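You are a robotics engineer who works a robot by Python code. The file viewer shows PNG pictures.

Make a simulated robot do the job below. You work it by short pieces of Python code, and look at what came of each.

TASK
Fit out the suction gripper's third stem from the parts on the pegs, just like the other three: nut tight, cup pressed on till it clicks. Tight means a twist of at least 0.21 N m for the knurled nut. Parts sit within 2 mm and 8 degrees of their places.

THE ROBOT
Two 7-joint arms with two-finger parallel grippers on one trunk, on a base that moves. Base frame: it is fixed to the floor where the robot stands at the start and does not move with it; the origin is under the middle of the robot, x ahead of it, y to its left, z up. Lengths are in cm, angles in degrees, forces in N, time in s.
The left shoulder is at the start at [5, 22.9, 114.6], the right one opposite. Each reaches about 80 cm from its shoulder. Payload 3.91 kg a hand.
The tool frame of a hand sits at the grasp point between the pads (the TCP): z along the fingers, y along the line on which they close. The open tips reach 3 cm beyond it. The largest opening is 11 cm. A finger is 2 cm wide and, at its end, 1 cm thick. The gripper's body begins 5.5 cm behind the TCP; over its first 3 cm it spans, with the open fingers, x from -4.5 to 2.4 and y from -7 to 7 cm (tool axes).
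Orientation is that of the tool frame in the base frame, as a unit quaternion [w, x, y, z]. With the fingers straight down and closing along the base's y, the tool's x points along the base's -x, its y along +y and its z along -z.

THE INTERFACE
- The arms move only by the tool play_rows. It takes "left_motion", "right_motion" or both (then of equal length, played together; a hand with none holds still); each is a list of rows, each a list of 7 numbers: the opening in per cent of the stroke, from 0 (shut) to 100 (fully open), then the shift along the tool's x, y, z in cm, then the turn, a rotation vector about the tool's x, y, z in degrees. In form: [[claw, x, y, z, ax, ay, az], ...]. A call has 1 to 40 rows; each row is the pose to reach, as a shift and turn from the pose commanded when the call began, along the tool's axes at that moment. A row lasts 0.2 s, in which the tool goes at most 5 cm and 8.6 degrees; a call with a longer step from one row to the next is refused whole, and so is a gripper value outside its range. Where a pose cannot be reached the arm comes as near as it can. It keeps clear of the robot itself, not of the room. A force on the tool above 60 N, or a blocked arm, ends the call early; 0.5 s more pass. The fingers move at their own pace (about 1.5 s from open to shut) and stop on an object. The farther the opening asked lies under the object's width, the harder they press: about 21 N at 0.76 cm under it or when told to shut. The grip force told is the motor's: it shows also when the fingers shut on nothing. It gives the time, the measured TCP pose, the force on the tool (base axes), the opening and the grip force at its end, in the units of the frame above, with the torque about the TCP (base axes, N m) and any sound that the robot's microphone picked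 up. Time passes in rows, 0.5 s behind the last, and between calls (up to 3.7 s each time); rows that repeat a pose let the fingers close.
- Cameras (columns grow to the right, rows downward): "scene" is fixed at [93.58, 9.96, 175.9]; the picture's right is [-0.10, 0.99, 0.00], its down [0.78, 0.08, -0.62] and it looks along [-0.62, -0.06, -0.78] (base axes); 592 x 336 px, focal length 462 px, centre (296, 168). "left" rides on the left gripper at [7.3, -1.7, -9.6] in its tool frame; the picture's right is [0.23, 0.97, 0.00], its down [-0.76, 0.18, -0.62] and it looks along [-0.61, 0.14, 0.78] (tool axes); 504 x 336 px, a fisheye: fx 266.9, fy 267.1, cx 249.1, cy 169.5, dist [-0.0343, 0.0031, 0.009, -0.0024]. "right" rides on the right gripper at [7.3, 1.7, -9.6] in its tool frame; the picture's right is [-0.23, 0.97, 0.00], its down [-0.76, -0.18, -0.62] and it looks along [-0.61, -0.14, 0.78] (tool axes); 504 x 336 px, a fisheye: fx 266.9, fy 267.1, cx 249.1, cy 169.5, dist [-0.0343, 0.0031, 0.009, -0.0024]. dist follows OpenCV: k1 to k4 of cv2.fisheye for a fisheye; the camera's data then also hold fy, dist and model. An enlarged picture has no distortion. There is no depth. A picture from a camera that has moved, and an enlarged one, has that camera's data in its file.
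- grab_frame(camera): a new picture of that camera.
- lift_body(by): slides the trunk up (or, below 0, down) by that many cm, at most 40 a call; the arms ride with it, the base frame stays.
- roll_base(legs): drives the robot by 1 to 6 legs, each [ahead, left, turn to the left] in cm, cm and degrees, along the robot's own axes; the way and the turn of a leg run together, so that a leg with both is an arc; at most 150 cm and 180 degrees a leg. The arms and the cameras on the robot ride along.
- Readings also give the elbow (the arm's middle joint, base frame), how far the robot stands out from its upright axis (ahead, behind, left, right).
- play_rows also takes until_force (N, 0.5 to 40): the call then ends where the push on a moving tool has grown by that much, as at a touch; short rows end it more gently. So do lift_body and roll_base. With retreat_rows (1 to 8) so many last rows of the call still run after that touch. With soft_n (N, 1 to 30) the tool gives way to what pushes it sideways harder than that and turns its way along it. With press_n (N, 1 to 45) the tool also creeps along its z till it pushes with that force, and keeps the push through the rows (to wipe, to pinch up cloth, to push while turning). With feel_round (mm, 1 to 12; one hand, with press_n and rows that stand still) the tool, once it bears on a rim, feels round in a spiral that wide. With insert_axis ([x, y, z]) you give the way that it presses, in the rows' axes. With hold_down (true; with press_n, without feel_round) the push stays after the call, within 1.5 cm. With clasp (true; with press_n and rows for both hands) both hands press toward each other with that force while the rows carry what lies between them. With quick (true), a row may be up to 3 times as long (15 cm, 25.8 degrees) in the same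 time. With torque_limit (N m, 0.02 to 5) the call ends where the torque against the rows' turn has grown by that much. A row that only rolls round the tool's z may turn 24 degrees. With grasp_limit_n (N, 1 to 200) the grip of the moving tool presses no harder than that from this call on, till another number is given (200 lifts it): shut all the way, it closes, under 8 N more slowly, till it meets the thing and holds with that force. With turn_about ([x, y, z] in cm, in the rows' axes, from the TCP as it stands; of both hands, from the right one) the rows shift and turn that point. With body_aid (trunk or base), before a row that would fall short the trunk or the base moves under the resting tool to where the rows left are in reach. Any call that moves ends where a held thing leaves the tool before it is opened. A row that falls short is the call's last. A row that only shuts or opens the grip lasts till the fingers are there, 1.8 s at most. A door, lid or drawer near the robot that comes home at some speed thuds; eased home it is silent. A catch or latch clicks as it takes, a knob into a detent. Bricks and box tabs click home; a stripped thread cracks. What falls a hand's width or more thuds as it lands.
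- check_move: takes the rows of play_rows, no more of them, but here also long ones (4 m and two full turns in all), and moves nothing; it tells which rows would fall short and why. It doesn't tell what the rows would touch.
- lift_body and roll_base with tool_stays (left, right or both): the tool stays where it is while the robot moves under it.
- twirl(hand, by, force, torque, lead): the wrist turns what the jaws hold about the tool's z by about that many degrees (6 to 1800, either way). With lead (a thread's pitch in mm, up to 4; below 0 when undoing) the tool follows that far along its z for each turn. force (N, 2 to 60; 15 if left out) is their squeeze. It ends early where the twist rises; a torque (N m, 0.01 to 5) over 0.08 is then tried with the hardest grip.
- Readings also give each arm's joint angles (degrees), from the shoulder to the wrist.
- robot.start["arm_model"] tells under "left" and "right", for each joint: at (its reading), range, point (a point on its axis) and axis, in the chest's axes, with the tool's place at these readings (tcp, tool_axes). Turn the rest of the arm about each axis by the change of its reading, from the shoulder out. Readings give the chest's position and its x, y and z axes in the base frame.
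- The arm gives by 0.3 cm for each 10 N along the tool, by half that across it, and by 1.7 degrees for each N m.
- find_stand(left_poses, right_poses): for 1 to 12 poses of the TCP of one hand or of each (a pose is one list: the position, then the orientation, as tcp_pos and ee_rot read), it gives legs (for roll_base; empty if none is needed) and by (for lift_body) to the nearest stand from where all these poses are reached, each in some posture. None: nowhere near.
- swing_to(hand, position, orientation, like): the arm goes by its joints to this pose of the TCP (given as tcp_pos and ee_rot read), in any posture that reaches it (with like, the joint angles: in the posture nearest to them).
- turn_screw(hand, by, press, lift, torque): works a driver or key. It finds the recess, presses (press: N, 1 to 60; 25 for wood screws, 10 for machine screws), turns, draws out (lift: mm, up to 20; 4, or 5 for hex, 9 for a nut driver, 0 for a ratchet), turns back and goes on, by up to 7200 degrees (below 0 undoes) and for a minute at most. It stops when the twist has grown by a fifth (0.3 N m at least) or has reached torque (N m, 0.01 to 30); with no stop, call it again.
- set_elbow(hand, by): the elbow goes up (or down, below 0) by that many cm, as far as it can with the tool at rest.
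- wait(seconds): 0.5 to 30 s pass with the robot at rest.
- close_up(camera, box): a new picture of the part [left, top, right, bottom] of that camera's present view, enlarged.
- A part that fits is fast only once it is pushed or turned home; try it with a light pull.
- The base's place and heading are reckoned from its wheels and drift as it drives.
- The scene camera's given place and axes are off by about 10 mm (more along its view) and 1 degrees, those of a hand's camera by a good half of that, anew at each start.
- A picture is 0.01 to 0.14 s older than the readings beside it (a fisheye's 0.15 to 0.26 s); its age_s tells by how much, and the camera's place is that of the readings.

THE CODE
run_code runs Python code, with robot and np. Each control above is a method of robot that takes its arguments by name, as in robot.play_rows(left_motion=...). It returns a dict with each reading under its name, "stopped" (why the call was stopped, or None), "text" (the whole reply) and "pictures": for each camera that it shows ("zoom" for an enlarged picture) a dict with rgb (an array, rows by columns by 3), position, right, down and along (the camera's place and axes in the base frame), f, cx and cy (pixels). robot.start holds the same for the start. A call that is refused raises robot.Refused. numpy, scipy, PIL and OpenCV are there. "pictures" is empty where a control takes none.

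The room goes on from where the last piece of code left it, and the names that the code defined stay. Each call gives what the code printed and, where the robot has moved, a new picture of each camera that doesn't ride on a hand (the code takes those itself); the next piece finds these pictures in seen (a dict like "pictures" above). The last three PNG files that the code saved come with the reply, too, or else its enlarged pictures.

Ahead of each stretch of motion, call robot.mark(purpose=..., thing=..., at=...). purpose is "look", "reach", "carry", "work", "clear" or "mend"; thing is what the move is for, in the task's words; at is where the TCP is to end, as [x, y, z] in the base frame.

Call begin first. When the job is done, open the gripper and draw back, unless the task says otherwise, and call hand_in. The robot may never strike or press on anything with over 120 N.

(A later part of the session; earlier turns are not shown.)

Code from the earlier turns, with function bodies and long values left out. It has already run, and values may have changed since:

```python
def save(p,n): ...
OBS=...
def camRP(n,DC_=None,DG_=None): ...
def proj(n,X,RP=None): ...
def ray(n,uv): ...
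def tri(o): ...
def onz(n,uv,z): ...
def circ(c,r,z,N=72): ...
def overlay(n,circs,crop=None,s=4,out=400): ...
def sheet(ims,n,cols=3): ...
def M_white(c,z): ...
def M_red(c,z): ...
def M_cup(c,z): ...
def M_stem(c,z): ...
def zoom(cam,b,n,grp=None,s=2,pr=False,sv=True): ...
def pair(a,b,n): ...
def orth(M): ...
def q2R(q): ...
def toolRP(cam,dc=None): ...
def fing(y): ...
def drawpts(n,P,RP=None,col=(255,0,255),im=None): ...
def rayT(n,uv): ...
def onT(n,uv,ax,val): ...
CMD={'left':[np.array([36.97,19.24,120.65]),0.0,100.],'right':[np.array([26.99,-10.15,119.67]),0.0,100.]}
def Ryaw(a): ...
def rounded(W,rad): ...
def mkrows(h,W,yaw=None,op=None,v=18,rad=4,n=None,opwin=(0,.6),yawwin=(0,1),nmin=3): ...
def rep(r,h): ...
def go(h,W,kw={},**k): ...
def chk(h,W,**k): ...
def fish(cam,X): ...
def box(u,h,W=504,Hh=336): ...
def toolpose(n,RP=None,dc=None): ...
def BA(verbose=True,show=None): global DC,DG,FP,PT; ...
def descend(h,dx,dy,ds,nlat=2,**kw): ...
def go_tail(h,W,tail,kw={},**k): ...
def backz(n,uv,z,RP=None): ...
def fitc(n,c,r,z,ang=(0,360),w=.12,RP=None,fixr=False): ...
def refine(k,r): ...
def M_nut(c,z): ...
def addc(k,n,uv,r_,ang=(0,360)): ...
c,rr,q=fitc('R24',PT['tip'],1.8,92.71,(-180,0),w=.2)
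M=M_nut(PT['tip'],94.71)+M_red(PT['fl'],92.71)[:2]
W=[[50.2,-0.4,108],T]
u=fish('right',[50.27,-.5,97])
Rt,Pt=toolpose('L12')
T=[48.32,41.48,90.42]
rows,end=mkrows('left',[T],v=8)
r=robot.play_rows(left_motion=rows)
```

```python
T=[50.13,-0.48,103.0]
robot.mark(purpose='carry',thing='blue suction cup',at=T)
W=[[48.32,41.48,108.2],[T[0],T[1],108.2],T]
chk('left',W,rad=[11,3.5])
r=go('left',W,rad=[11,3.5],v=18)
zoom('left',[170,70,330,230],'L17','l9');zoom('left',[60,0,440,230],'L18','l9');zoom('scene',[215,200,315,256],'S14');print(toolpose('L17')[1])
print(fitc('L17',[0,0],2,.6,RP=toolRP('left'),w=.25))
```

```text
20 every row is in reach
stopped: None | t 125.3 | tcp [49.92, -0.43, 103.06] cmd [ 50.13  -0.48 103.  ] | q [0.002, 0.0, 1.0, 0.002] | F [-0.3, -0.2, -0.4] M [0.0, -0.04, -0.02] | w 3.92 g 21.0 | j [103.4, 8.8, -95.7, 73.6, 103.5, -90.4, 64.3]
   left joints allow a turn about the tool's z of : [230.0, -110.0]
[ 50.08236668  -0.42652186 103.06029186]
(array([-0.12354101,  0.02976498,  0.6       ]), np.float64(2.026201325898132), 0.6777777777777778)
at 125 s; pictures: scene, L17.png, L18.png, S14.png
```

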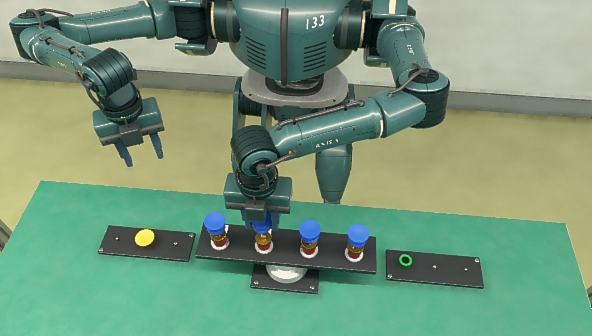

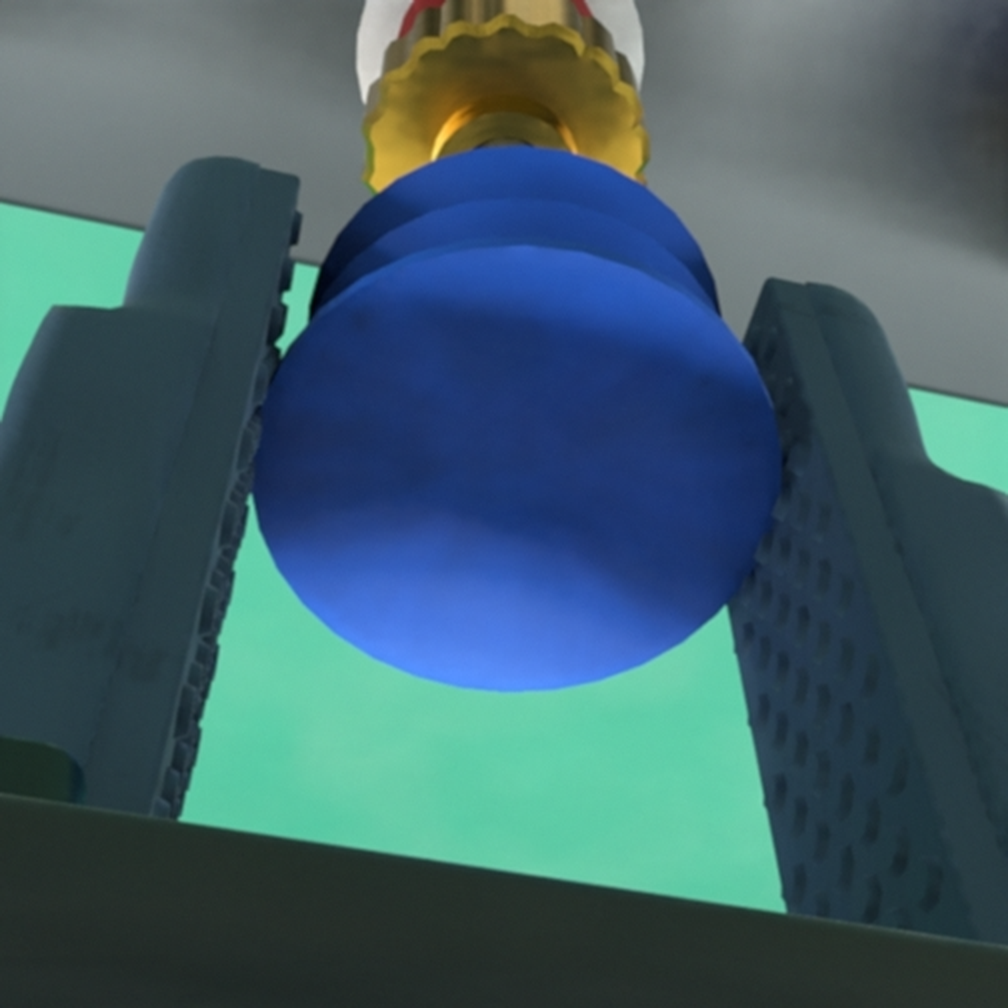

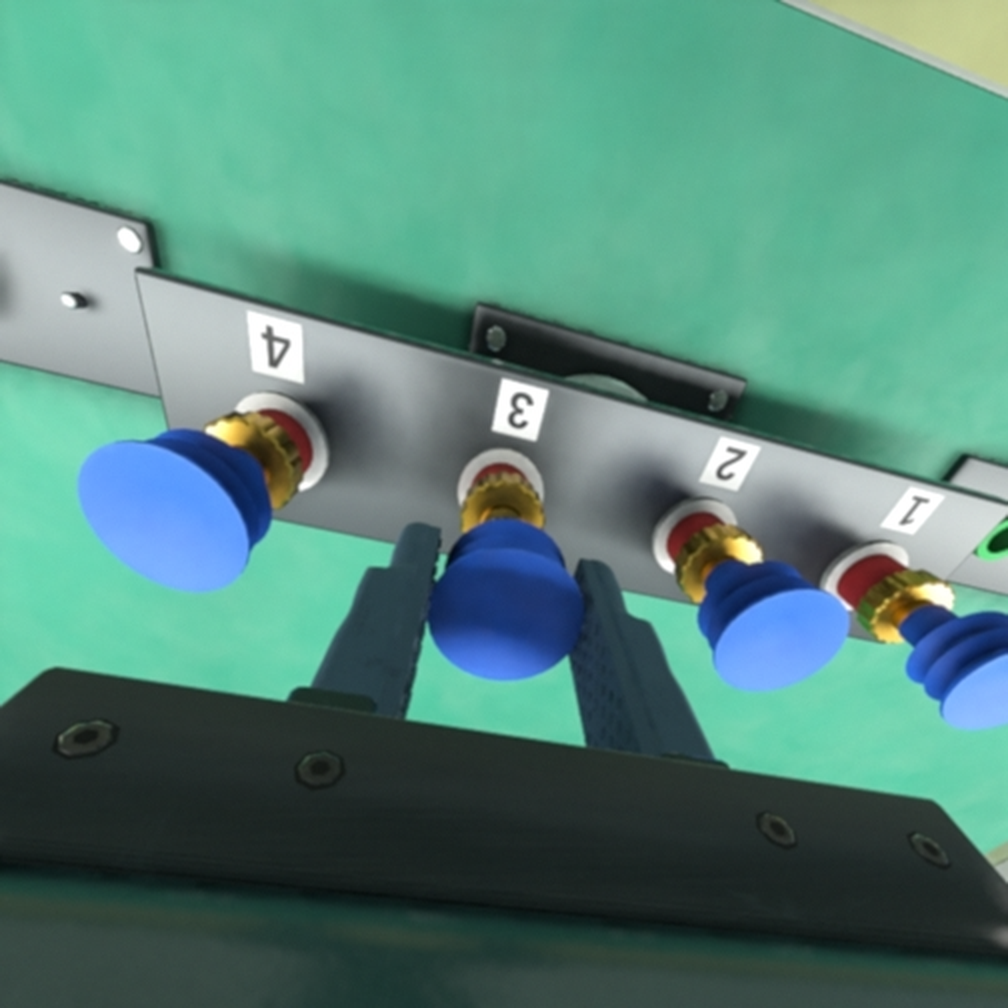

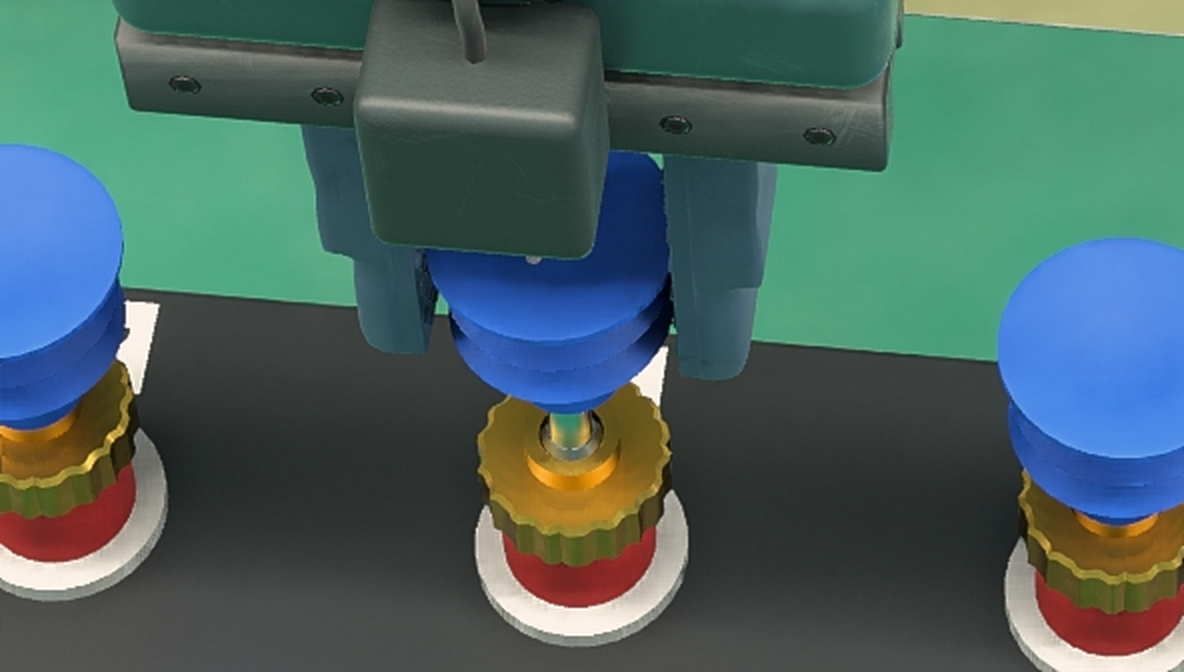

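```python
for k,uv in dict(l3a=(501,377),l3b=(549,389),l3c=(536,442),l3d=(491,431),l4a=(247,310),l4b=(302,323),l4c=(304,383),l4d=(251,372),sC=(129,239),barNR=(136,270)).items(): OBS[k]['L18']=uv
addc('cup4','L18',(166,523),2);addc('cup2','L18',(780,644),2)
BA(verbose=False)
Rt,Pt=toolpose('L17');print(Pt,Rt.round(4),PT['tip'],PT['cup2'],PT['cup4'])
for z in [.45,.55,.65]:
    X=Rt@np.array([-.1,.03,z])+Pt
    print(z,fitc('L17',X,2,X[2],w=.15),fitc('S14',X,2.005,X[2],(-80,80),fixr=True,w=.2))
for z in [.55]:
    X=Rt@np.array([-.1,.03,z+2])+Pt
    print('ring',fitc('L17',X,1.8,X[2],(110,250),w=.15,fixr=True),fitc('S14',X,1.8,X[2],(-80,80),fixr=True,w=.15))
    print('ref ring',fitc('S12',PT['cup2'],1.8,PT['cup2'][2]-2,(-80,80),fixr=True,w=.15),fitc('S12',PT['cup2'],2.005,PT['cup2'][2],(-80,80),fixr=True,w=.15))
print('hub',fitc('L17',PT['tip'],.8,96.42,(120,240),fixr=True,w=.08))
X=Rt@np.array([-.09,.03,.55])+Pt
M=M_cup(X,X[2]-4)+M_nut(PT['tip'],94.72)[2:]
sheet([overlay(n,M,out=800) for n in ['L17','S14']],'o1.png',2)
```

```text
cup4 L18 2.027 0.88
cup2 L18 2.034 0.82
[ 50.0567662   -0.49654181 103.01565881] [[-1.      0.0007  0.003 ]
 [ 0.0007  1.      0.0033]
 [-0.003   0.0033 -1.    ]] [50.26172204 -0.47734599 97.82820848] [ 50.2755842    8.53544939 100.69172669] [ 50.26932029  -9.48282633 100.69022167]
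0.45 (array([ 50.08650909,  -0.48772463, 102.56605071]), np.float64(1.9970329210318376), 0.7333333333333333) (array([ 50.16250295,  -0.47331448, 102.56605071]), 2.005, 0.5666666666666667)
0.55 (array([ 50.15159364,  -0.47117003, 102.46604828]), np.float64(2.0178816322283293), 0.7333333333333333) (array([ 50.10444001,  -0.48793457, 102.46604828]), 2.005, 0.5777777777777777)
0.65 (array([ 50.21664317,  -0.45370147, 102.36604585]), np.float64(2.038638960597658), 0.7222222222222222) (array([ 50.04666581,  -0.50260282, 102.36604585]), 2.005, 0.5555555555555556)
ring (array([ 50.03805958,  -0.49920686, 100.46599966]), 1.8, 0.9555555555555556) (array([ 50.25362627,  -0.42204809, 100.46599966]), 1.8, 0.9555555555555556)
ref ring (array([50.42894339,  8.54110479, 98.69172669]), 1.8, 0.9) (array([ 50.27552797,   8.5345159 , 100.69172669]), 2.005, 1.0)
hub (array([50.26581381, -0.4694362 , 96.42      ]), 0.8, 0.9333333333333333)
at 125 s; pictures: o1.png
```

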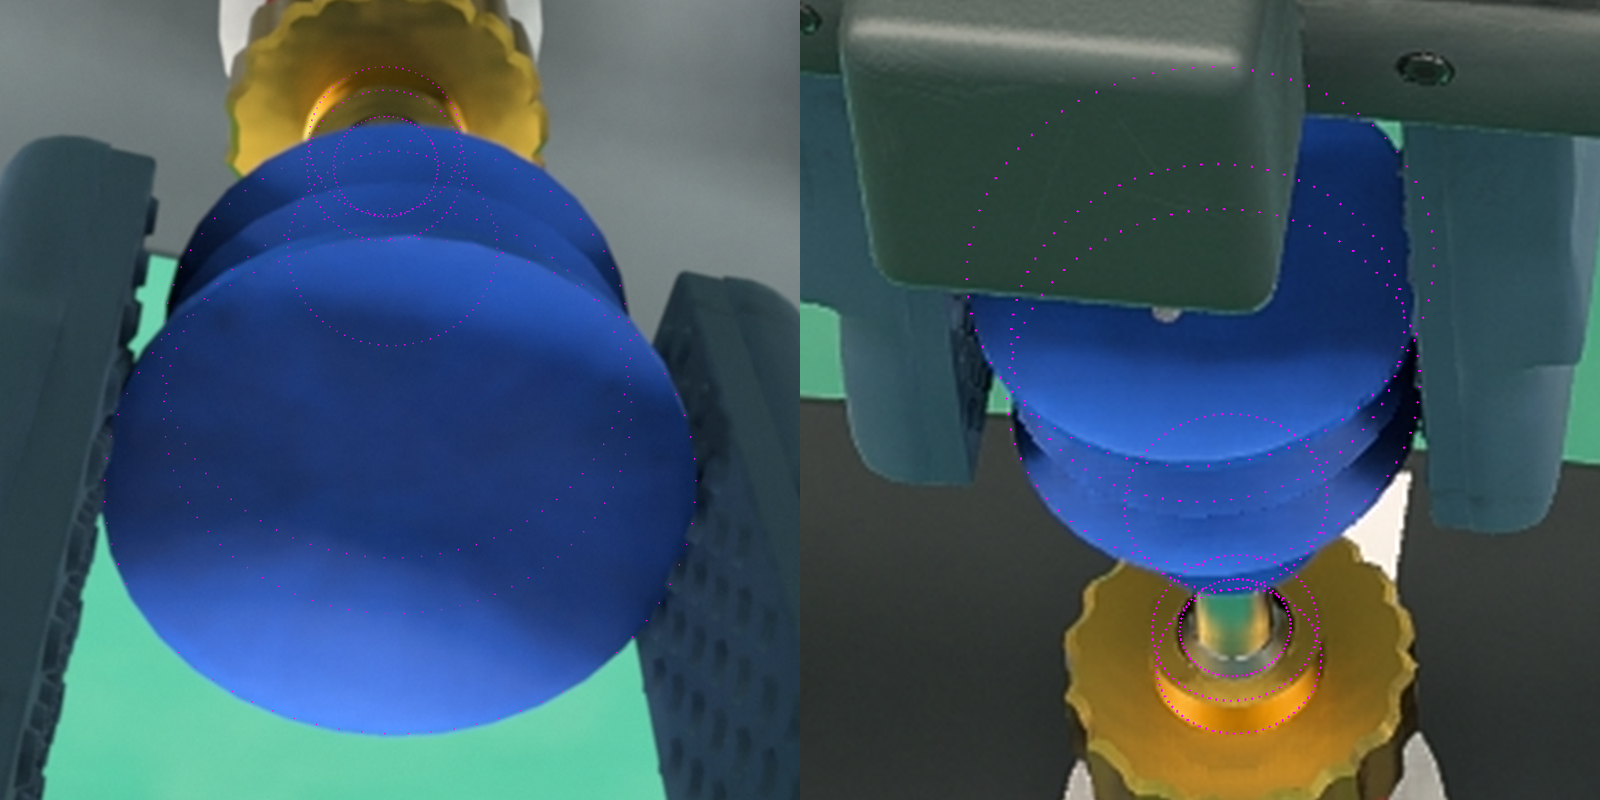

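```python
robot.mark(purpose='carry',thing='blue suction cup',at=[50.27,-0.49,101.2])
r=descend('left',.14,-.01,[.1,.35,.55,.7,.85,1.0,1.15,1.3,1.45,1.6,1.72,1.84],nlat=1,until_force=6)
def cupcheck(i):
    zoom('left',[170,70,330,230],f'LC{i}',f'lc{i}');zoom('scene',[215,200,315,256],f'SC{i}');print(toolpose(f'LC{i}')[1])
    print('in hand',fitc(f'LC{i}',[0,0],2,.6,RP=toolRP('left'),w=.25))
cupcheck(1)
```

```text
stopped: None | t 128.1 | tcp [50.1, -0.4, 101.2] cmd [ 50.27  -0.49 101.16] | q [0.001, 0.0, 1.0, -0.002] | F [0.6, 1.5, 1.5] M [-0.26, -0.01, -0.05] | w 3.92 g 21.0 | j [101.5, 9.1, -96.2, 74.2, 102.1, -88.7, 64.4]
   left joints allow a turn about the tool's z of : [230.0, -110.0]
   heard : snap
[ 50.28622792  -0.5787439  101.23113023]
in hand (array([-0.12527035,  0.03016748,  0.6       ]), np.float64(2.030525343020081), 0.7)
at 128 s; pictures: scene, LC1.png, SC1.png
```

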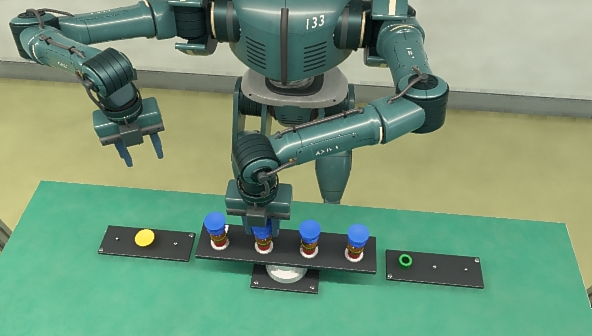

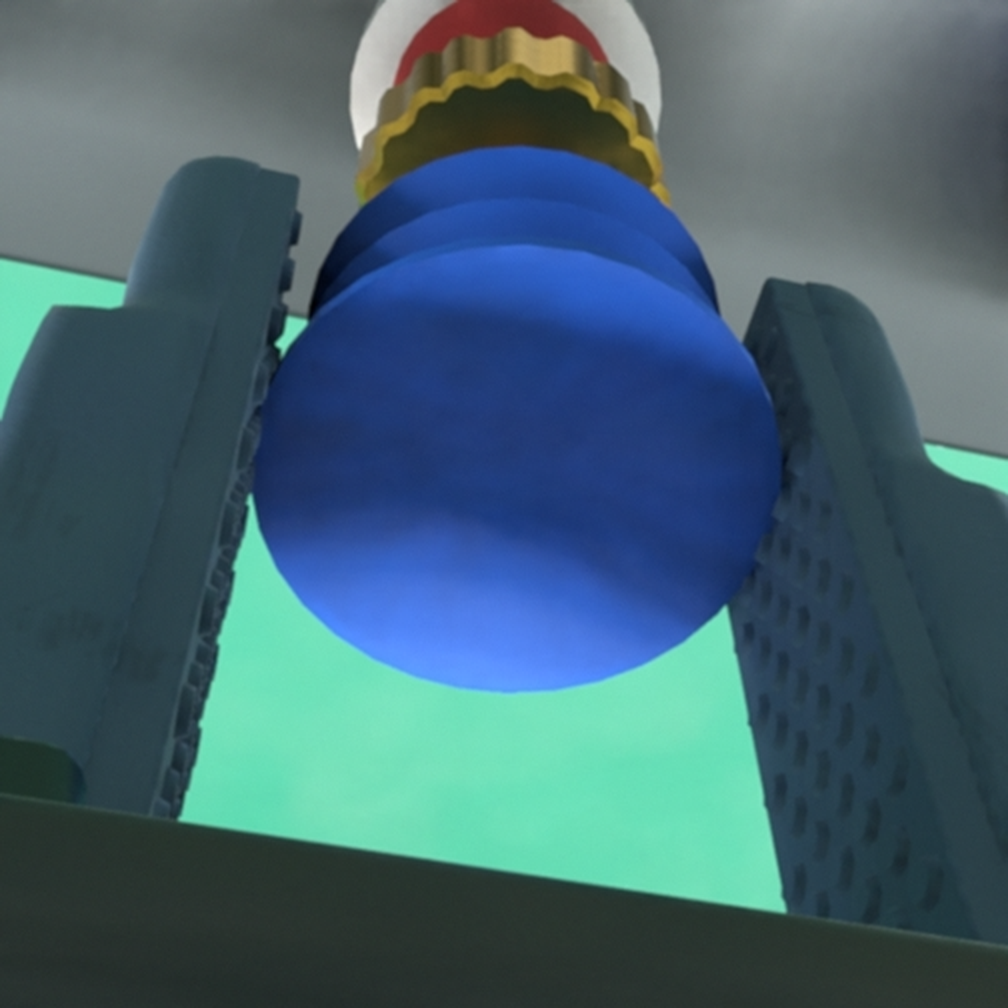

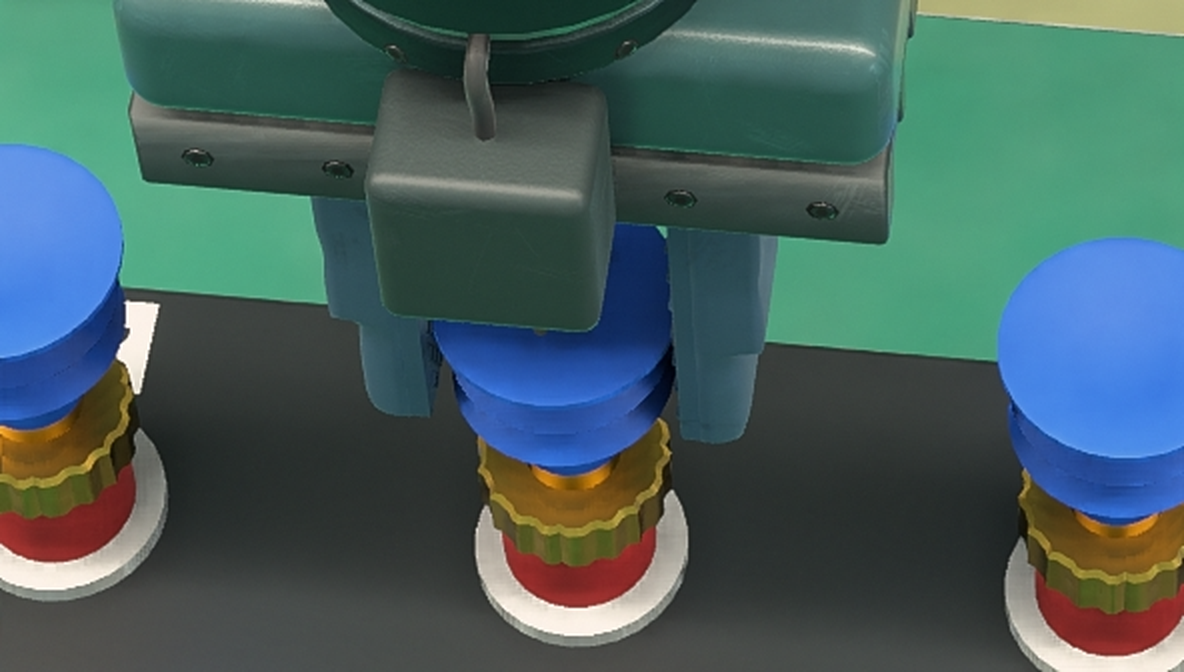

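```python
print(fitc('SC1',PT['tip'],2.005,100.69,(-80,80),fixr=True,w=.15))
robot.mark(purpose='work',thing='blue suction cup',at=[50.27,-0.49,101.4])
r=robot.play_rows(left_motion=[[0,0,0,z,0,0,0] for z in [-.08,-.16,-.24,-.24,-.24]],until_force=10);CMD['left'][0]=CMD['left'][0]+[0,0,.24];rep(r,'left')
cupcheck(2)
print(fitc('SC2',PT['tip'],2.005,100.69,(-80,80),fixr=True,w=.2))
```

```text
(array([ 50.22492146,  -0.49748606, 100.69      ]), 2.005, 0.6)
stopped: None | t 129.2 | tcp [50.11, -0.4, 101.2] cmd [ 50.27  -0.49 101.4 ] | q [0.001, 0.0, 1.0, -0.002] | F [0.5, 0.8, -2.2] M [-0.11, -0.04, 0.03] | w 3.92 g 21.2 | j [101.5, 9.1, -96.2, 74.1, 102.1, -88.8, 64.4]
   left_mean force : [-0.07, 0.9, -2.44]
   right_mean force : [-0.01, -0.54, -0.06]
   left joints allow a turn about the tool's z of : [230.0, -110.0]
[ 50.28254851  -0.57749175 101.23871475]
in hand (array([-0.12652788,  0.02624201,  0.6       ]), np.float64(2.0266257627647235), 0.6888888888888889)
(array([ 50.26884802,  -0.48438517, 100.69      ]), 2.005, 0.5888888888888889)
at 129 s; pictures: scene, LC2.png, SC2.png
```

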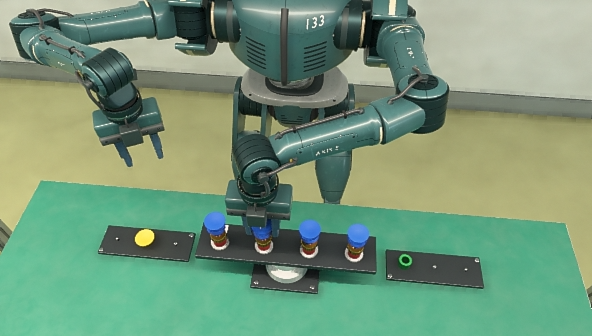

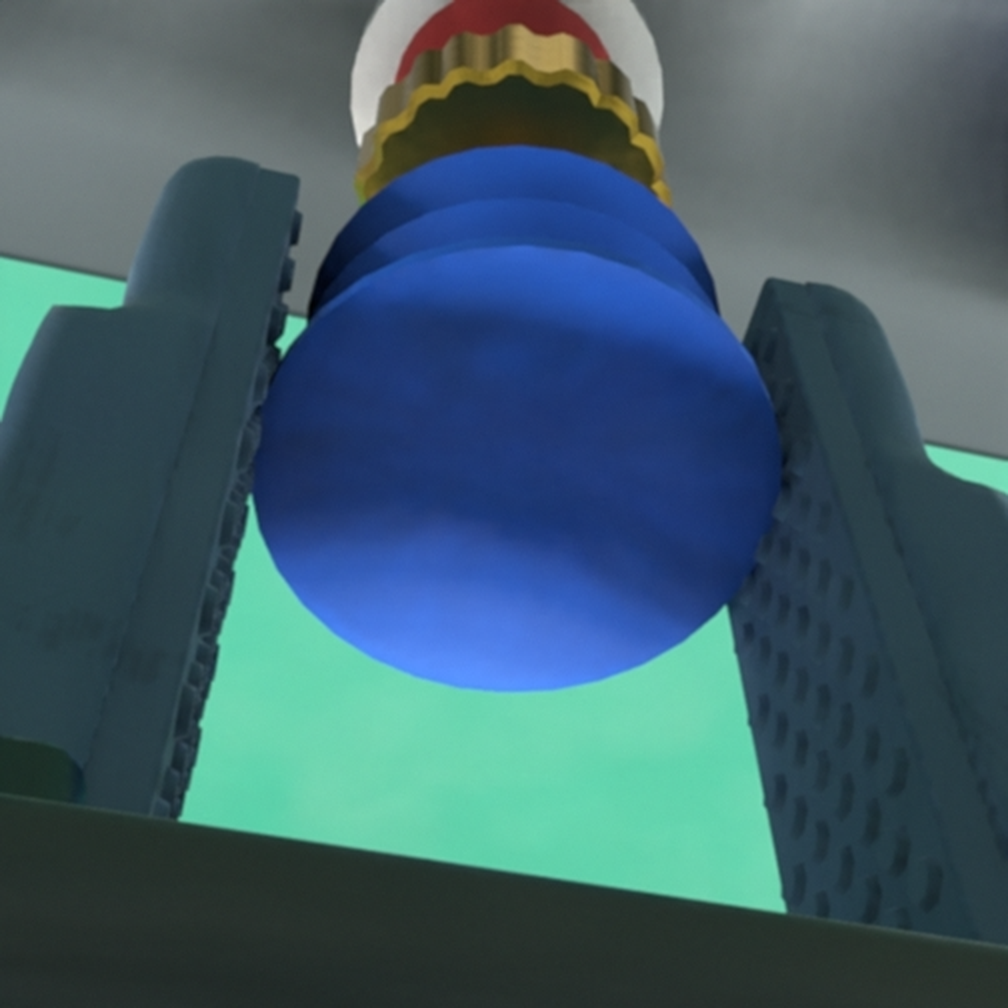

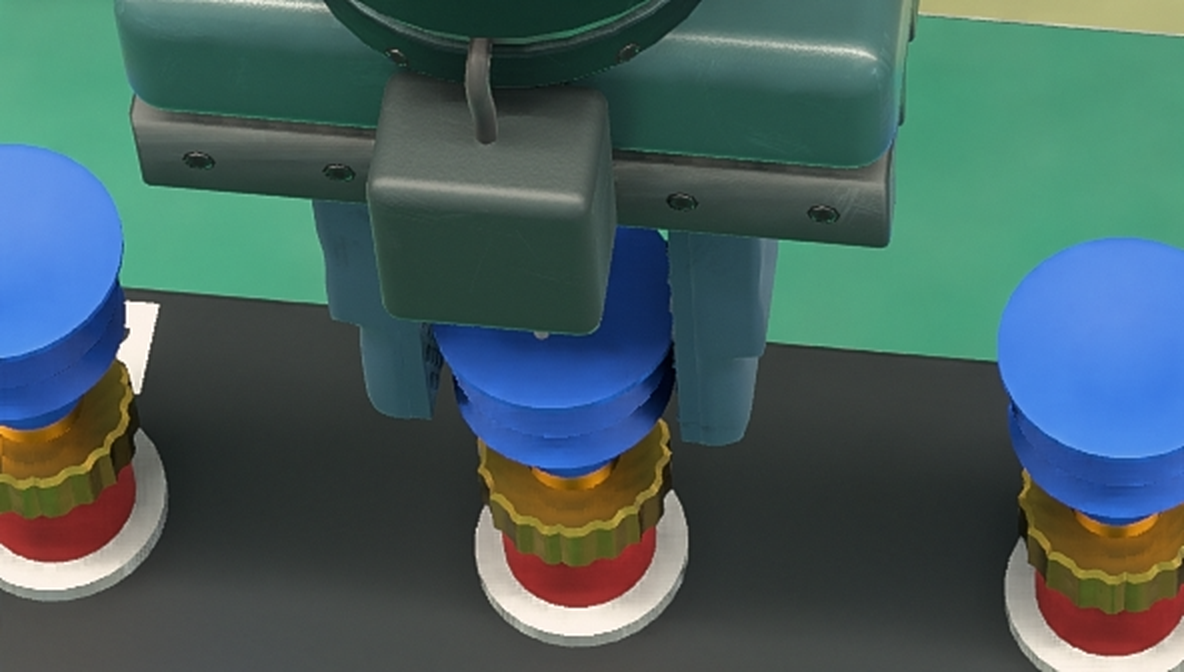

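```python
T=[39,19,115]
robot.mark(purpose='clear',thing='blue suction cup',at=T)
CMD['left'][2]=56.
rows,end=mkrows('left',[[50.27,-0.49,110],T],rad=4.5,v=18)
print(robot.check_move(left_motion=rows)['text'])
r=robot.play_rows(left_motion=[[56.,0,0,0,0,0,0]]+rows);CMD['left']=end;rep(r,'left')
zoom('scene',[195,195,385,285],'SE');zoom('scene',[240,210,340,266],'SE2')
u=fish('left',[50.27,-.5,97]);print(u);zoom('left',box(u,70),'LE','le')
for k,c in [('4',PT['cup4']),('3',PT['tip']),('2',PT['cup2']),('1',PT['cup1'])]: print(k,fitc('SE',c,2.005,100.69,w=.2),c[:2].round(2))
zoom('scene',[90,210,200,275],'SE3',sv=False);zoom('scene',[380,235,490,300],'SE4',sv=False)
print(fitc('SE3',PT['yellow'],2,PT['yellow'][2]),PT['yellow'],fitc('SE4',PT['green'],.85,PT['green'][2]),PT['green'])
```

```text
every row is in reach
stopped: None | t 132.9 | tcp [38.68, 18.99, 115.01] cmd [ 39.  19. 115.] | q [0.003, 0.0, 1.0, 0.001] | F [-0.6, 0.5, -0.5] M [0.03, -0.01, -0.03] | w 6.18 g 0.1 | j [118.2, 47.1, -87.3, 108.1, 115.9, -105.5, 65.0]
   left joints allow a turn about the tool's z of : [240.0, -110.0]
[ 85.17266893 116.78327628]
4 (array([ 50.26088965,  -9.48873312, 100.69      ]), np.float64(2.0096542971183298), 0.9333333333333333) [50.27 -9.48]
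3 (array([ 50.26038899,  -0.47908393, 100.69      ]), np.float64(2.010718802219077), 0.9444444444444444) [50.26 -0.48]
2 (array([ 50.27668812,   8.5360464 , 100.69      ]), np.float64(2.010095318738981), 0.9666666666666667) [50.28  8.54]
1 (array([ 50.28092333,  17.54766527, 100.69      ]), np.float64(2.0089519734641756), 0.9555555555555556) [50.28 17.54]
(array([ 48.25627116, -27.01261843,  87.78721919]), np.float64(2.013448071460416), 0.9111111111111111) [ 48.2528237  -27.0168368   87.78721919] (array([48.09263331, 28.74976112, 87.62603558]), np.float64(0.8521116312488751), 1.0) [48.09186234 28.75741659 87.62603558]
at 133 s; pictures: scene, SE.png, SE2.png, LE.png
```

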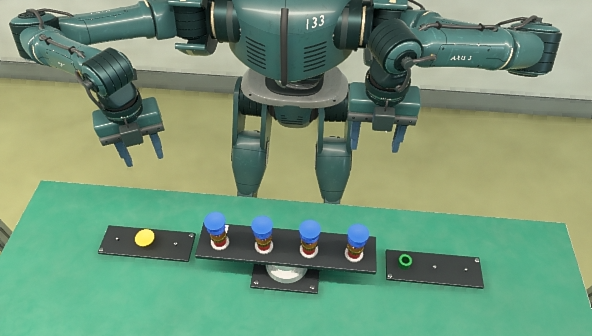

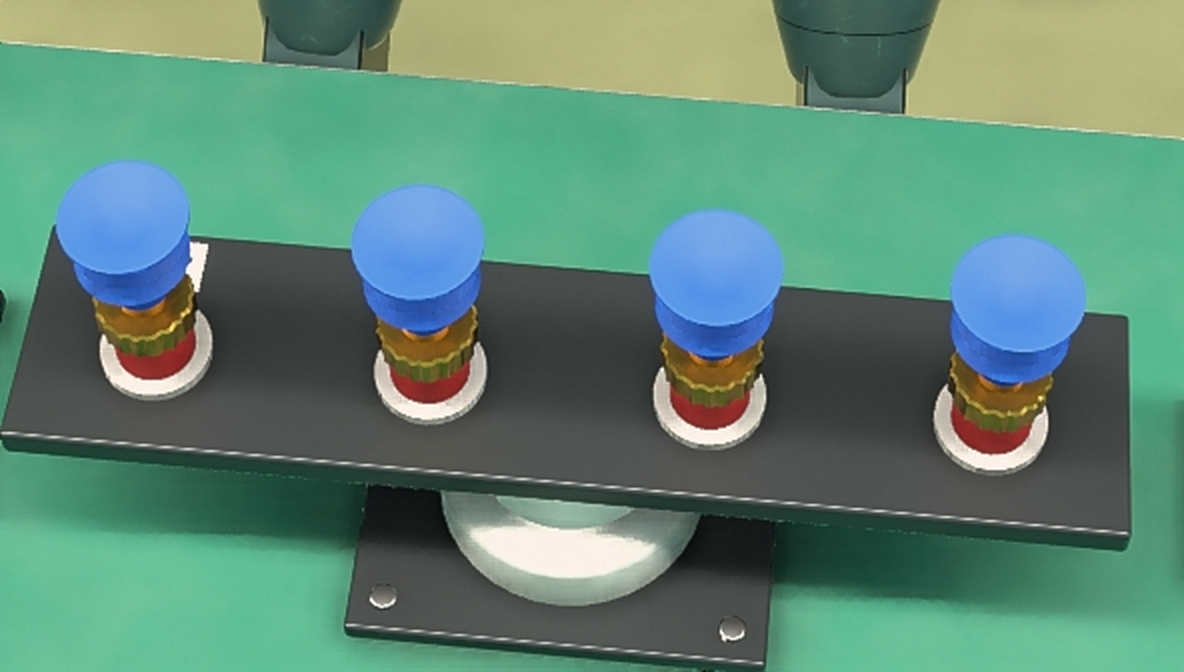

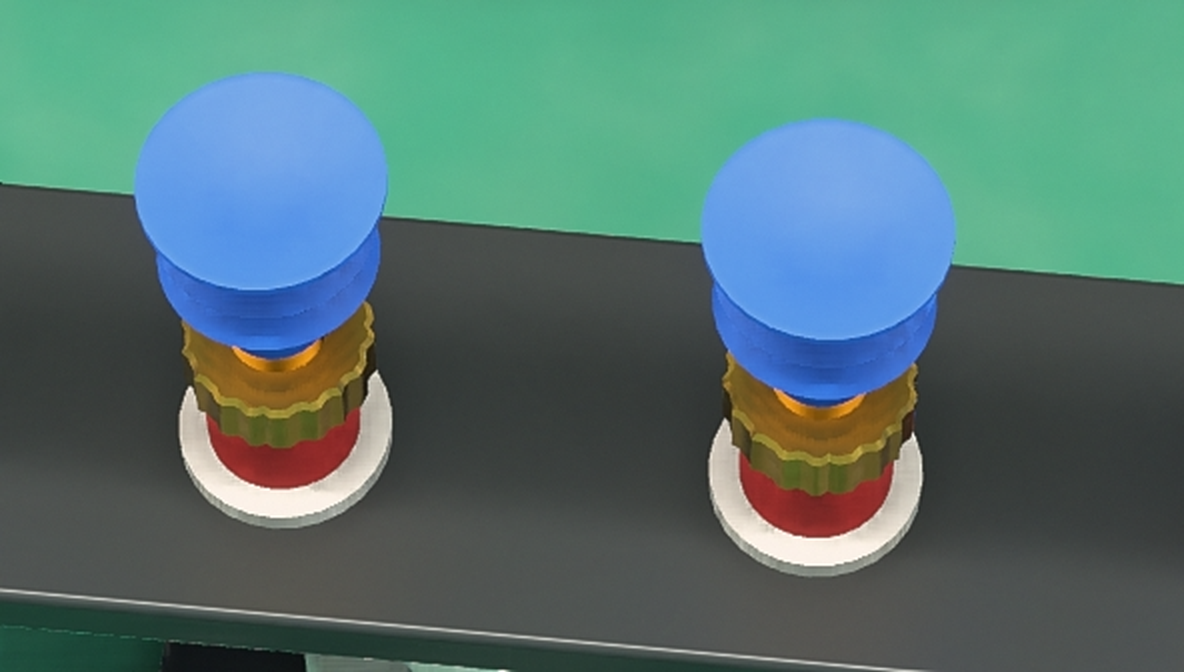

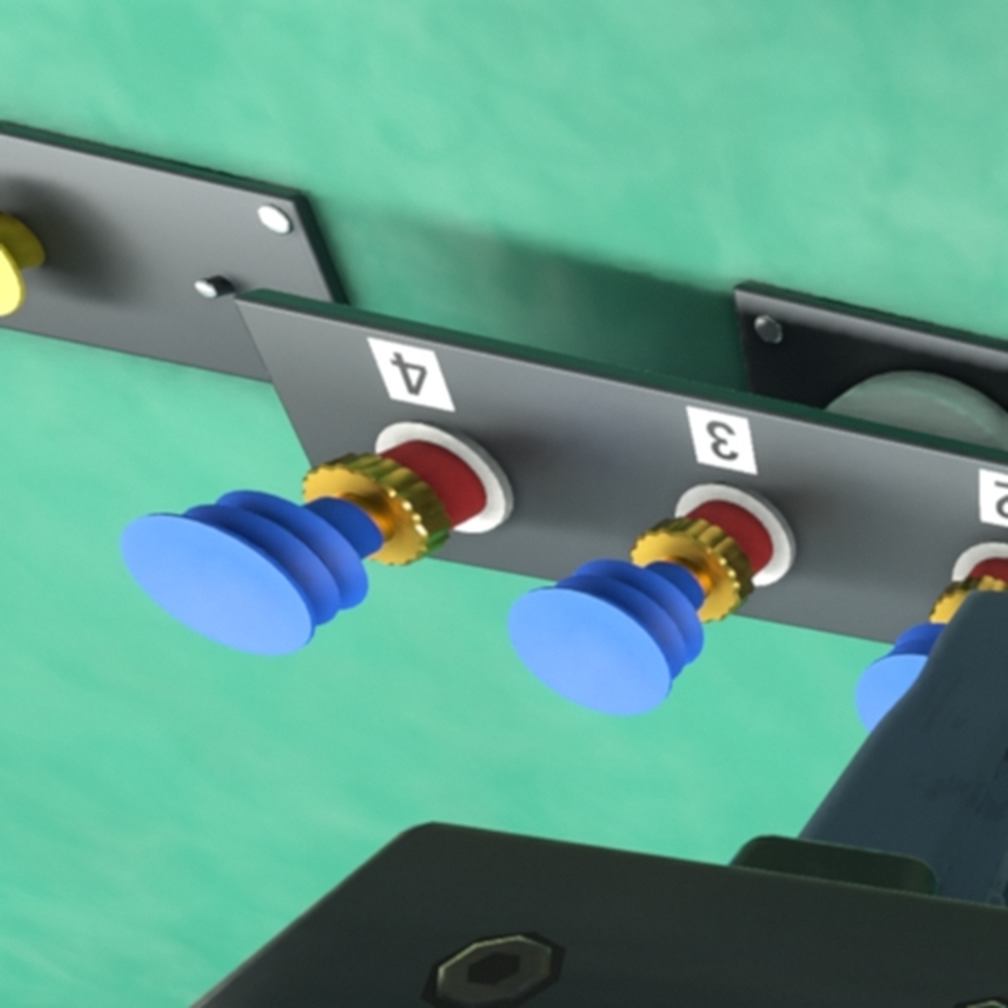

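Request:
hand_in()

```text
Handed in.
```

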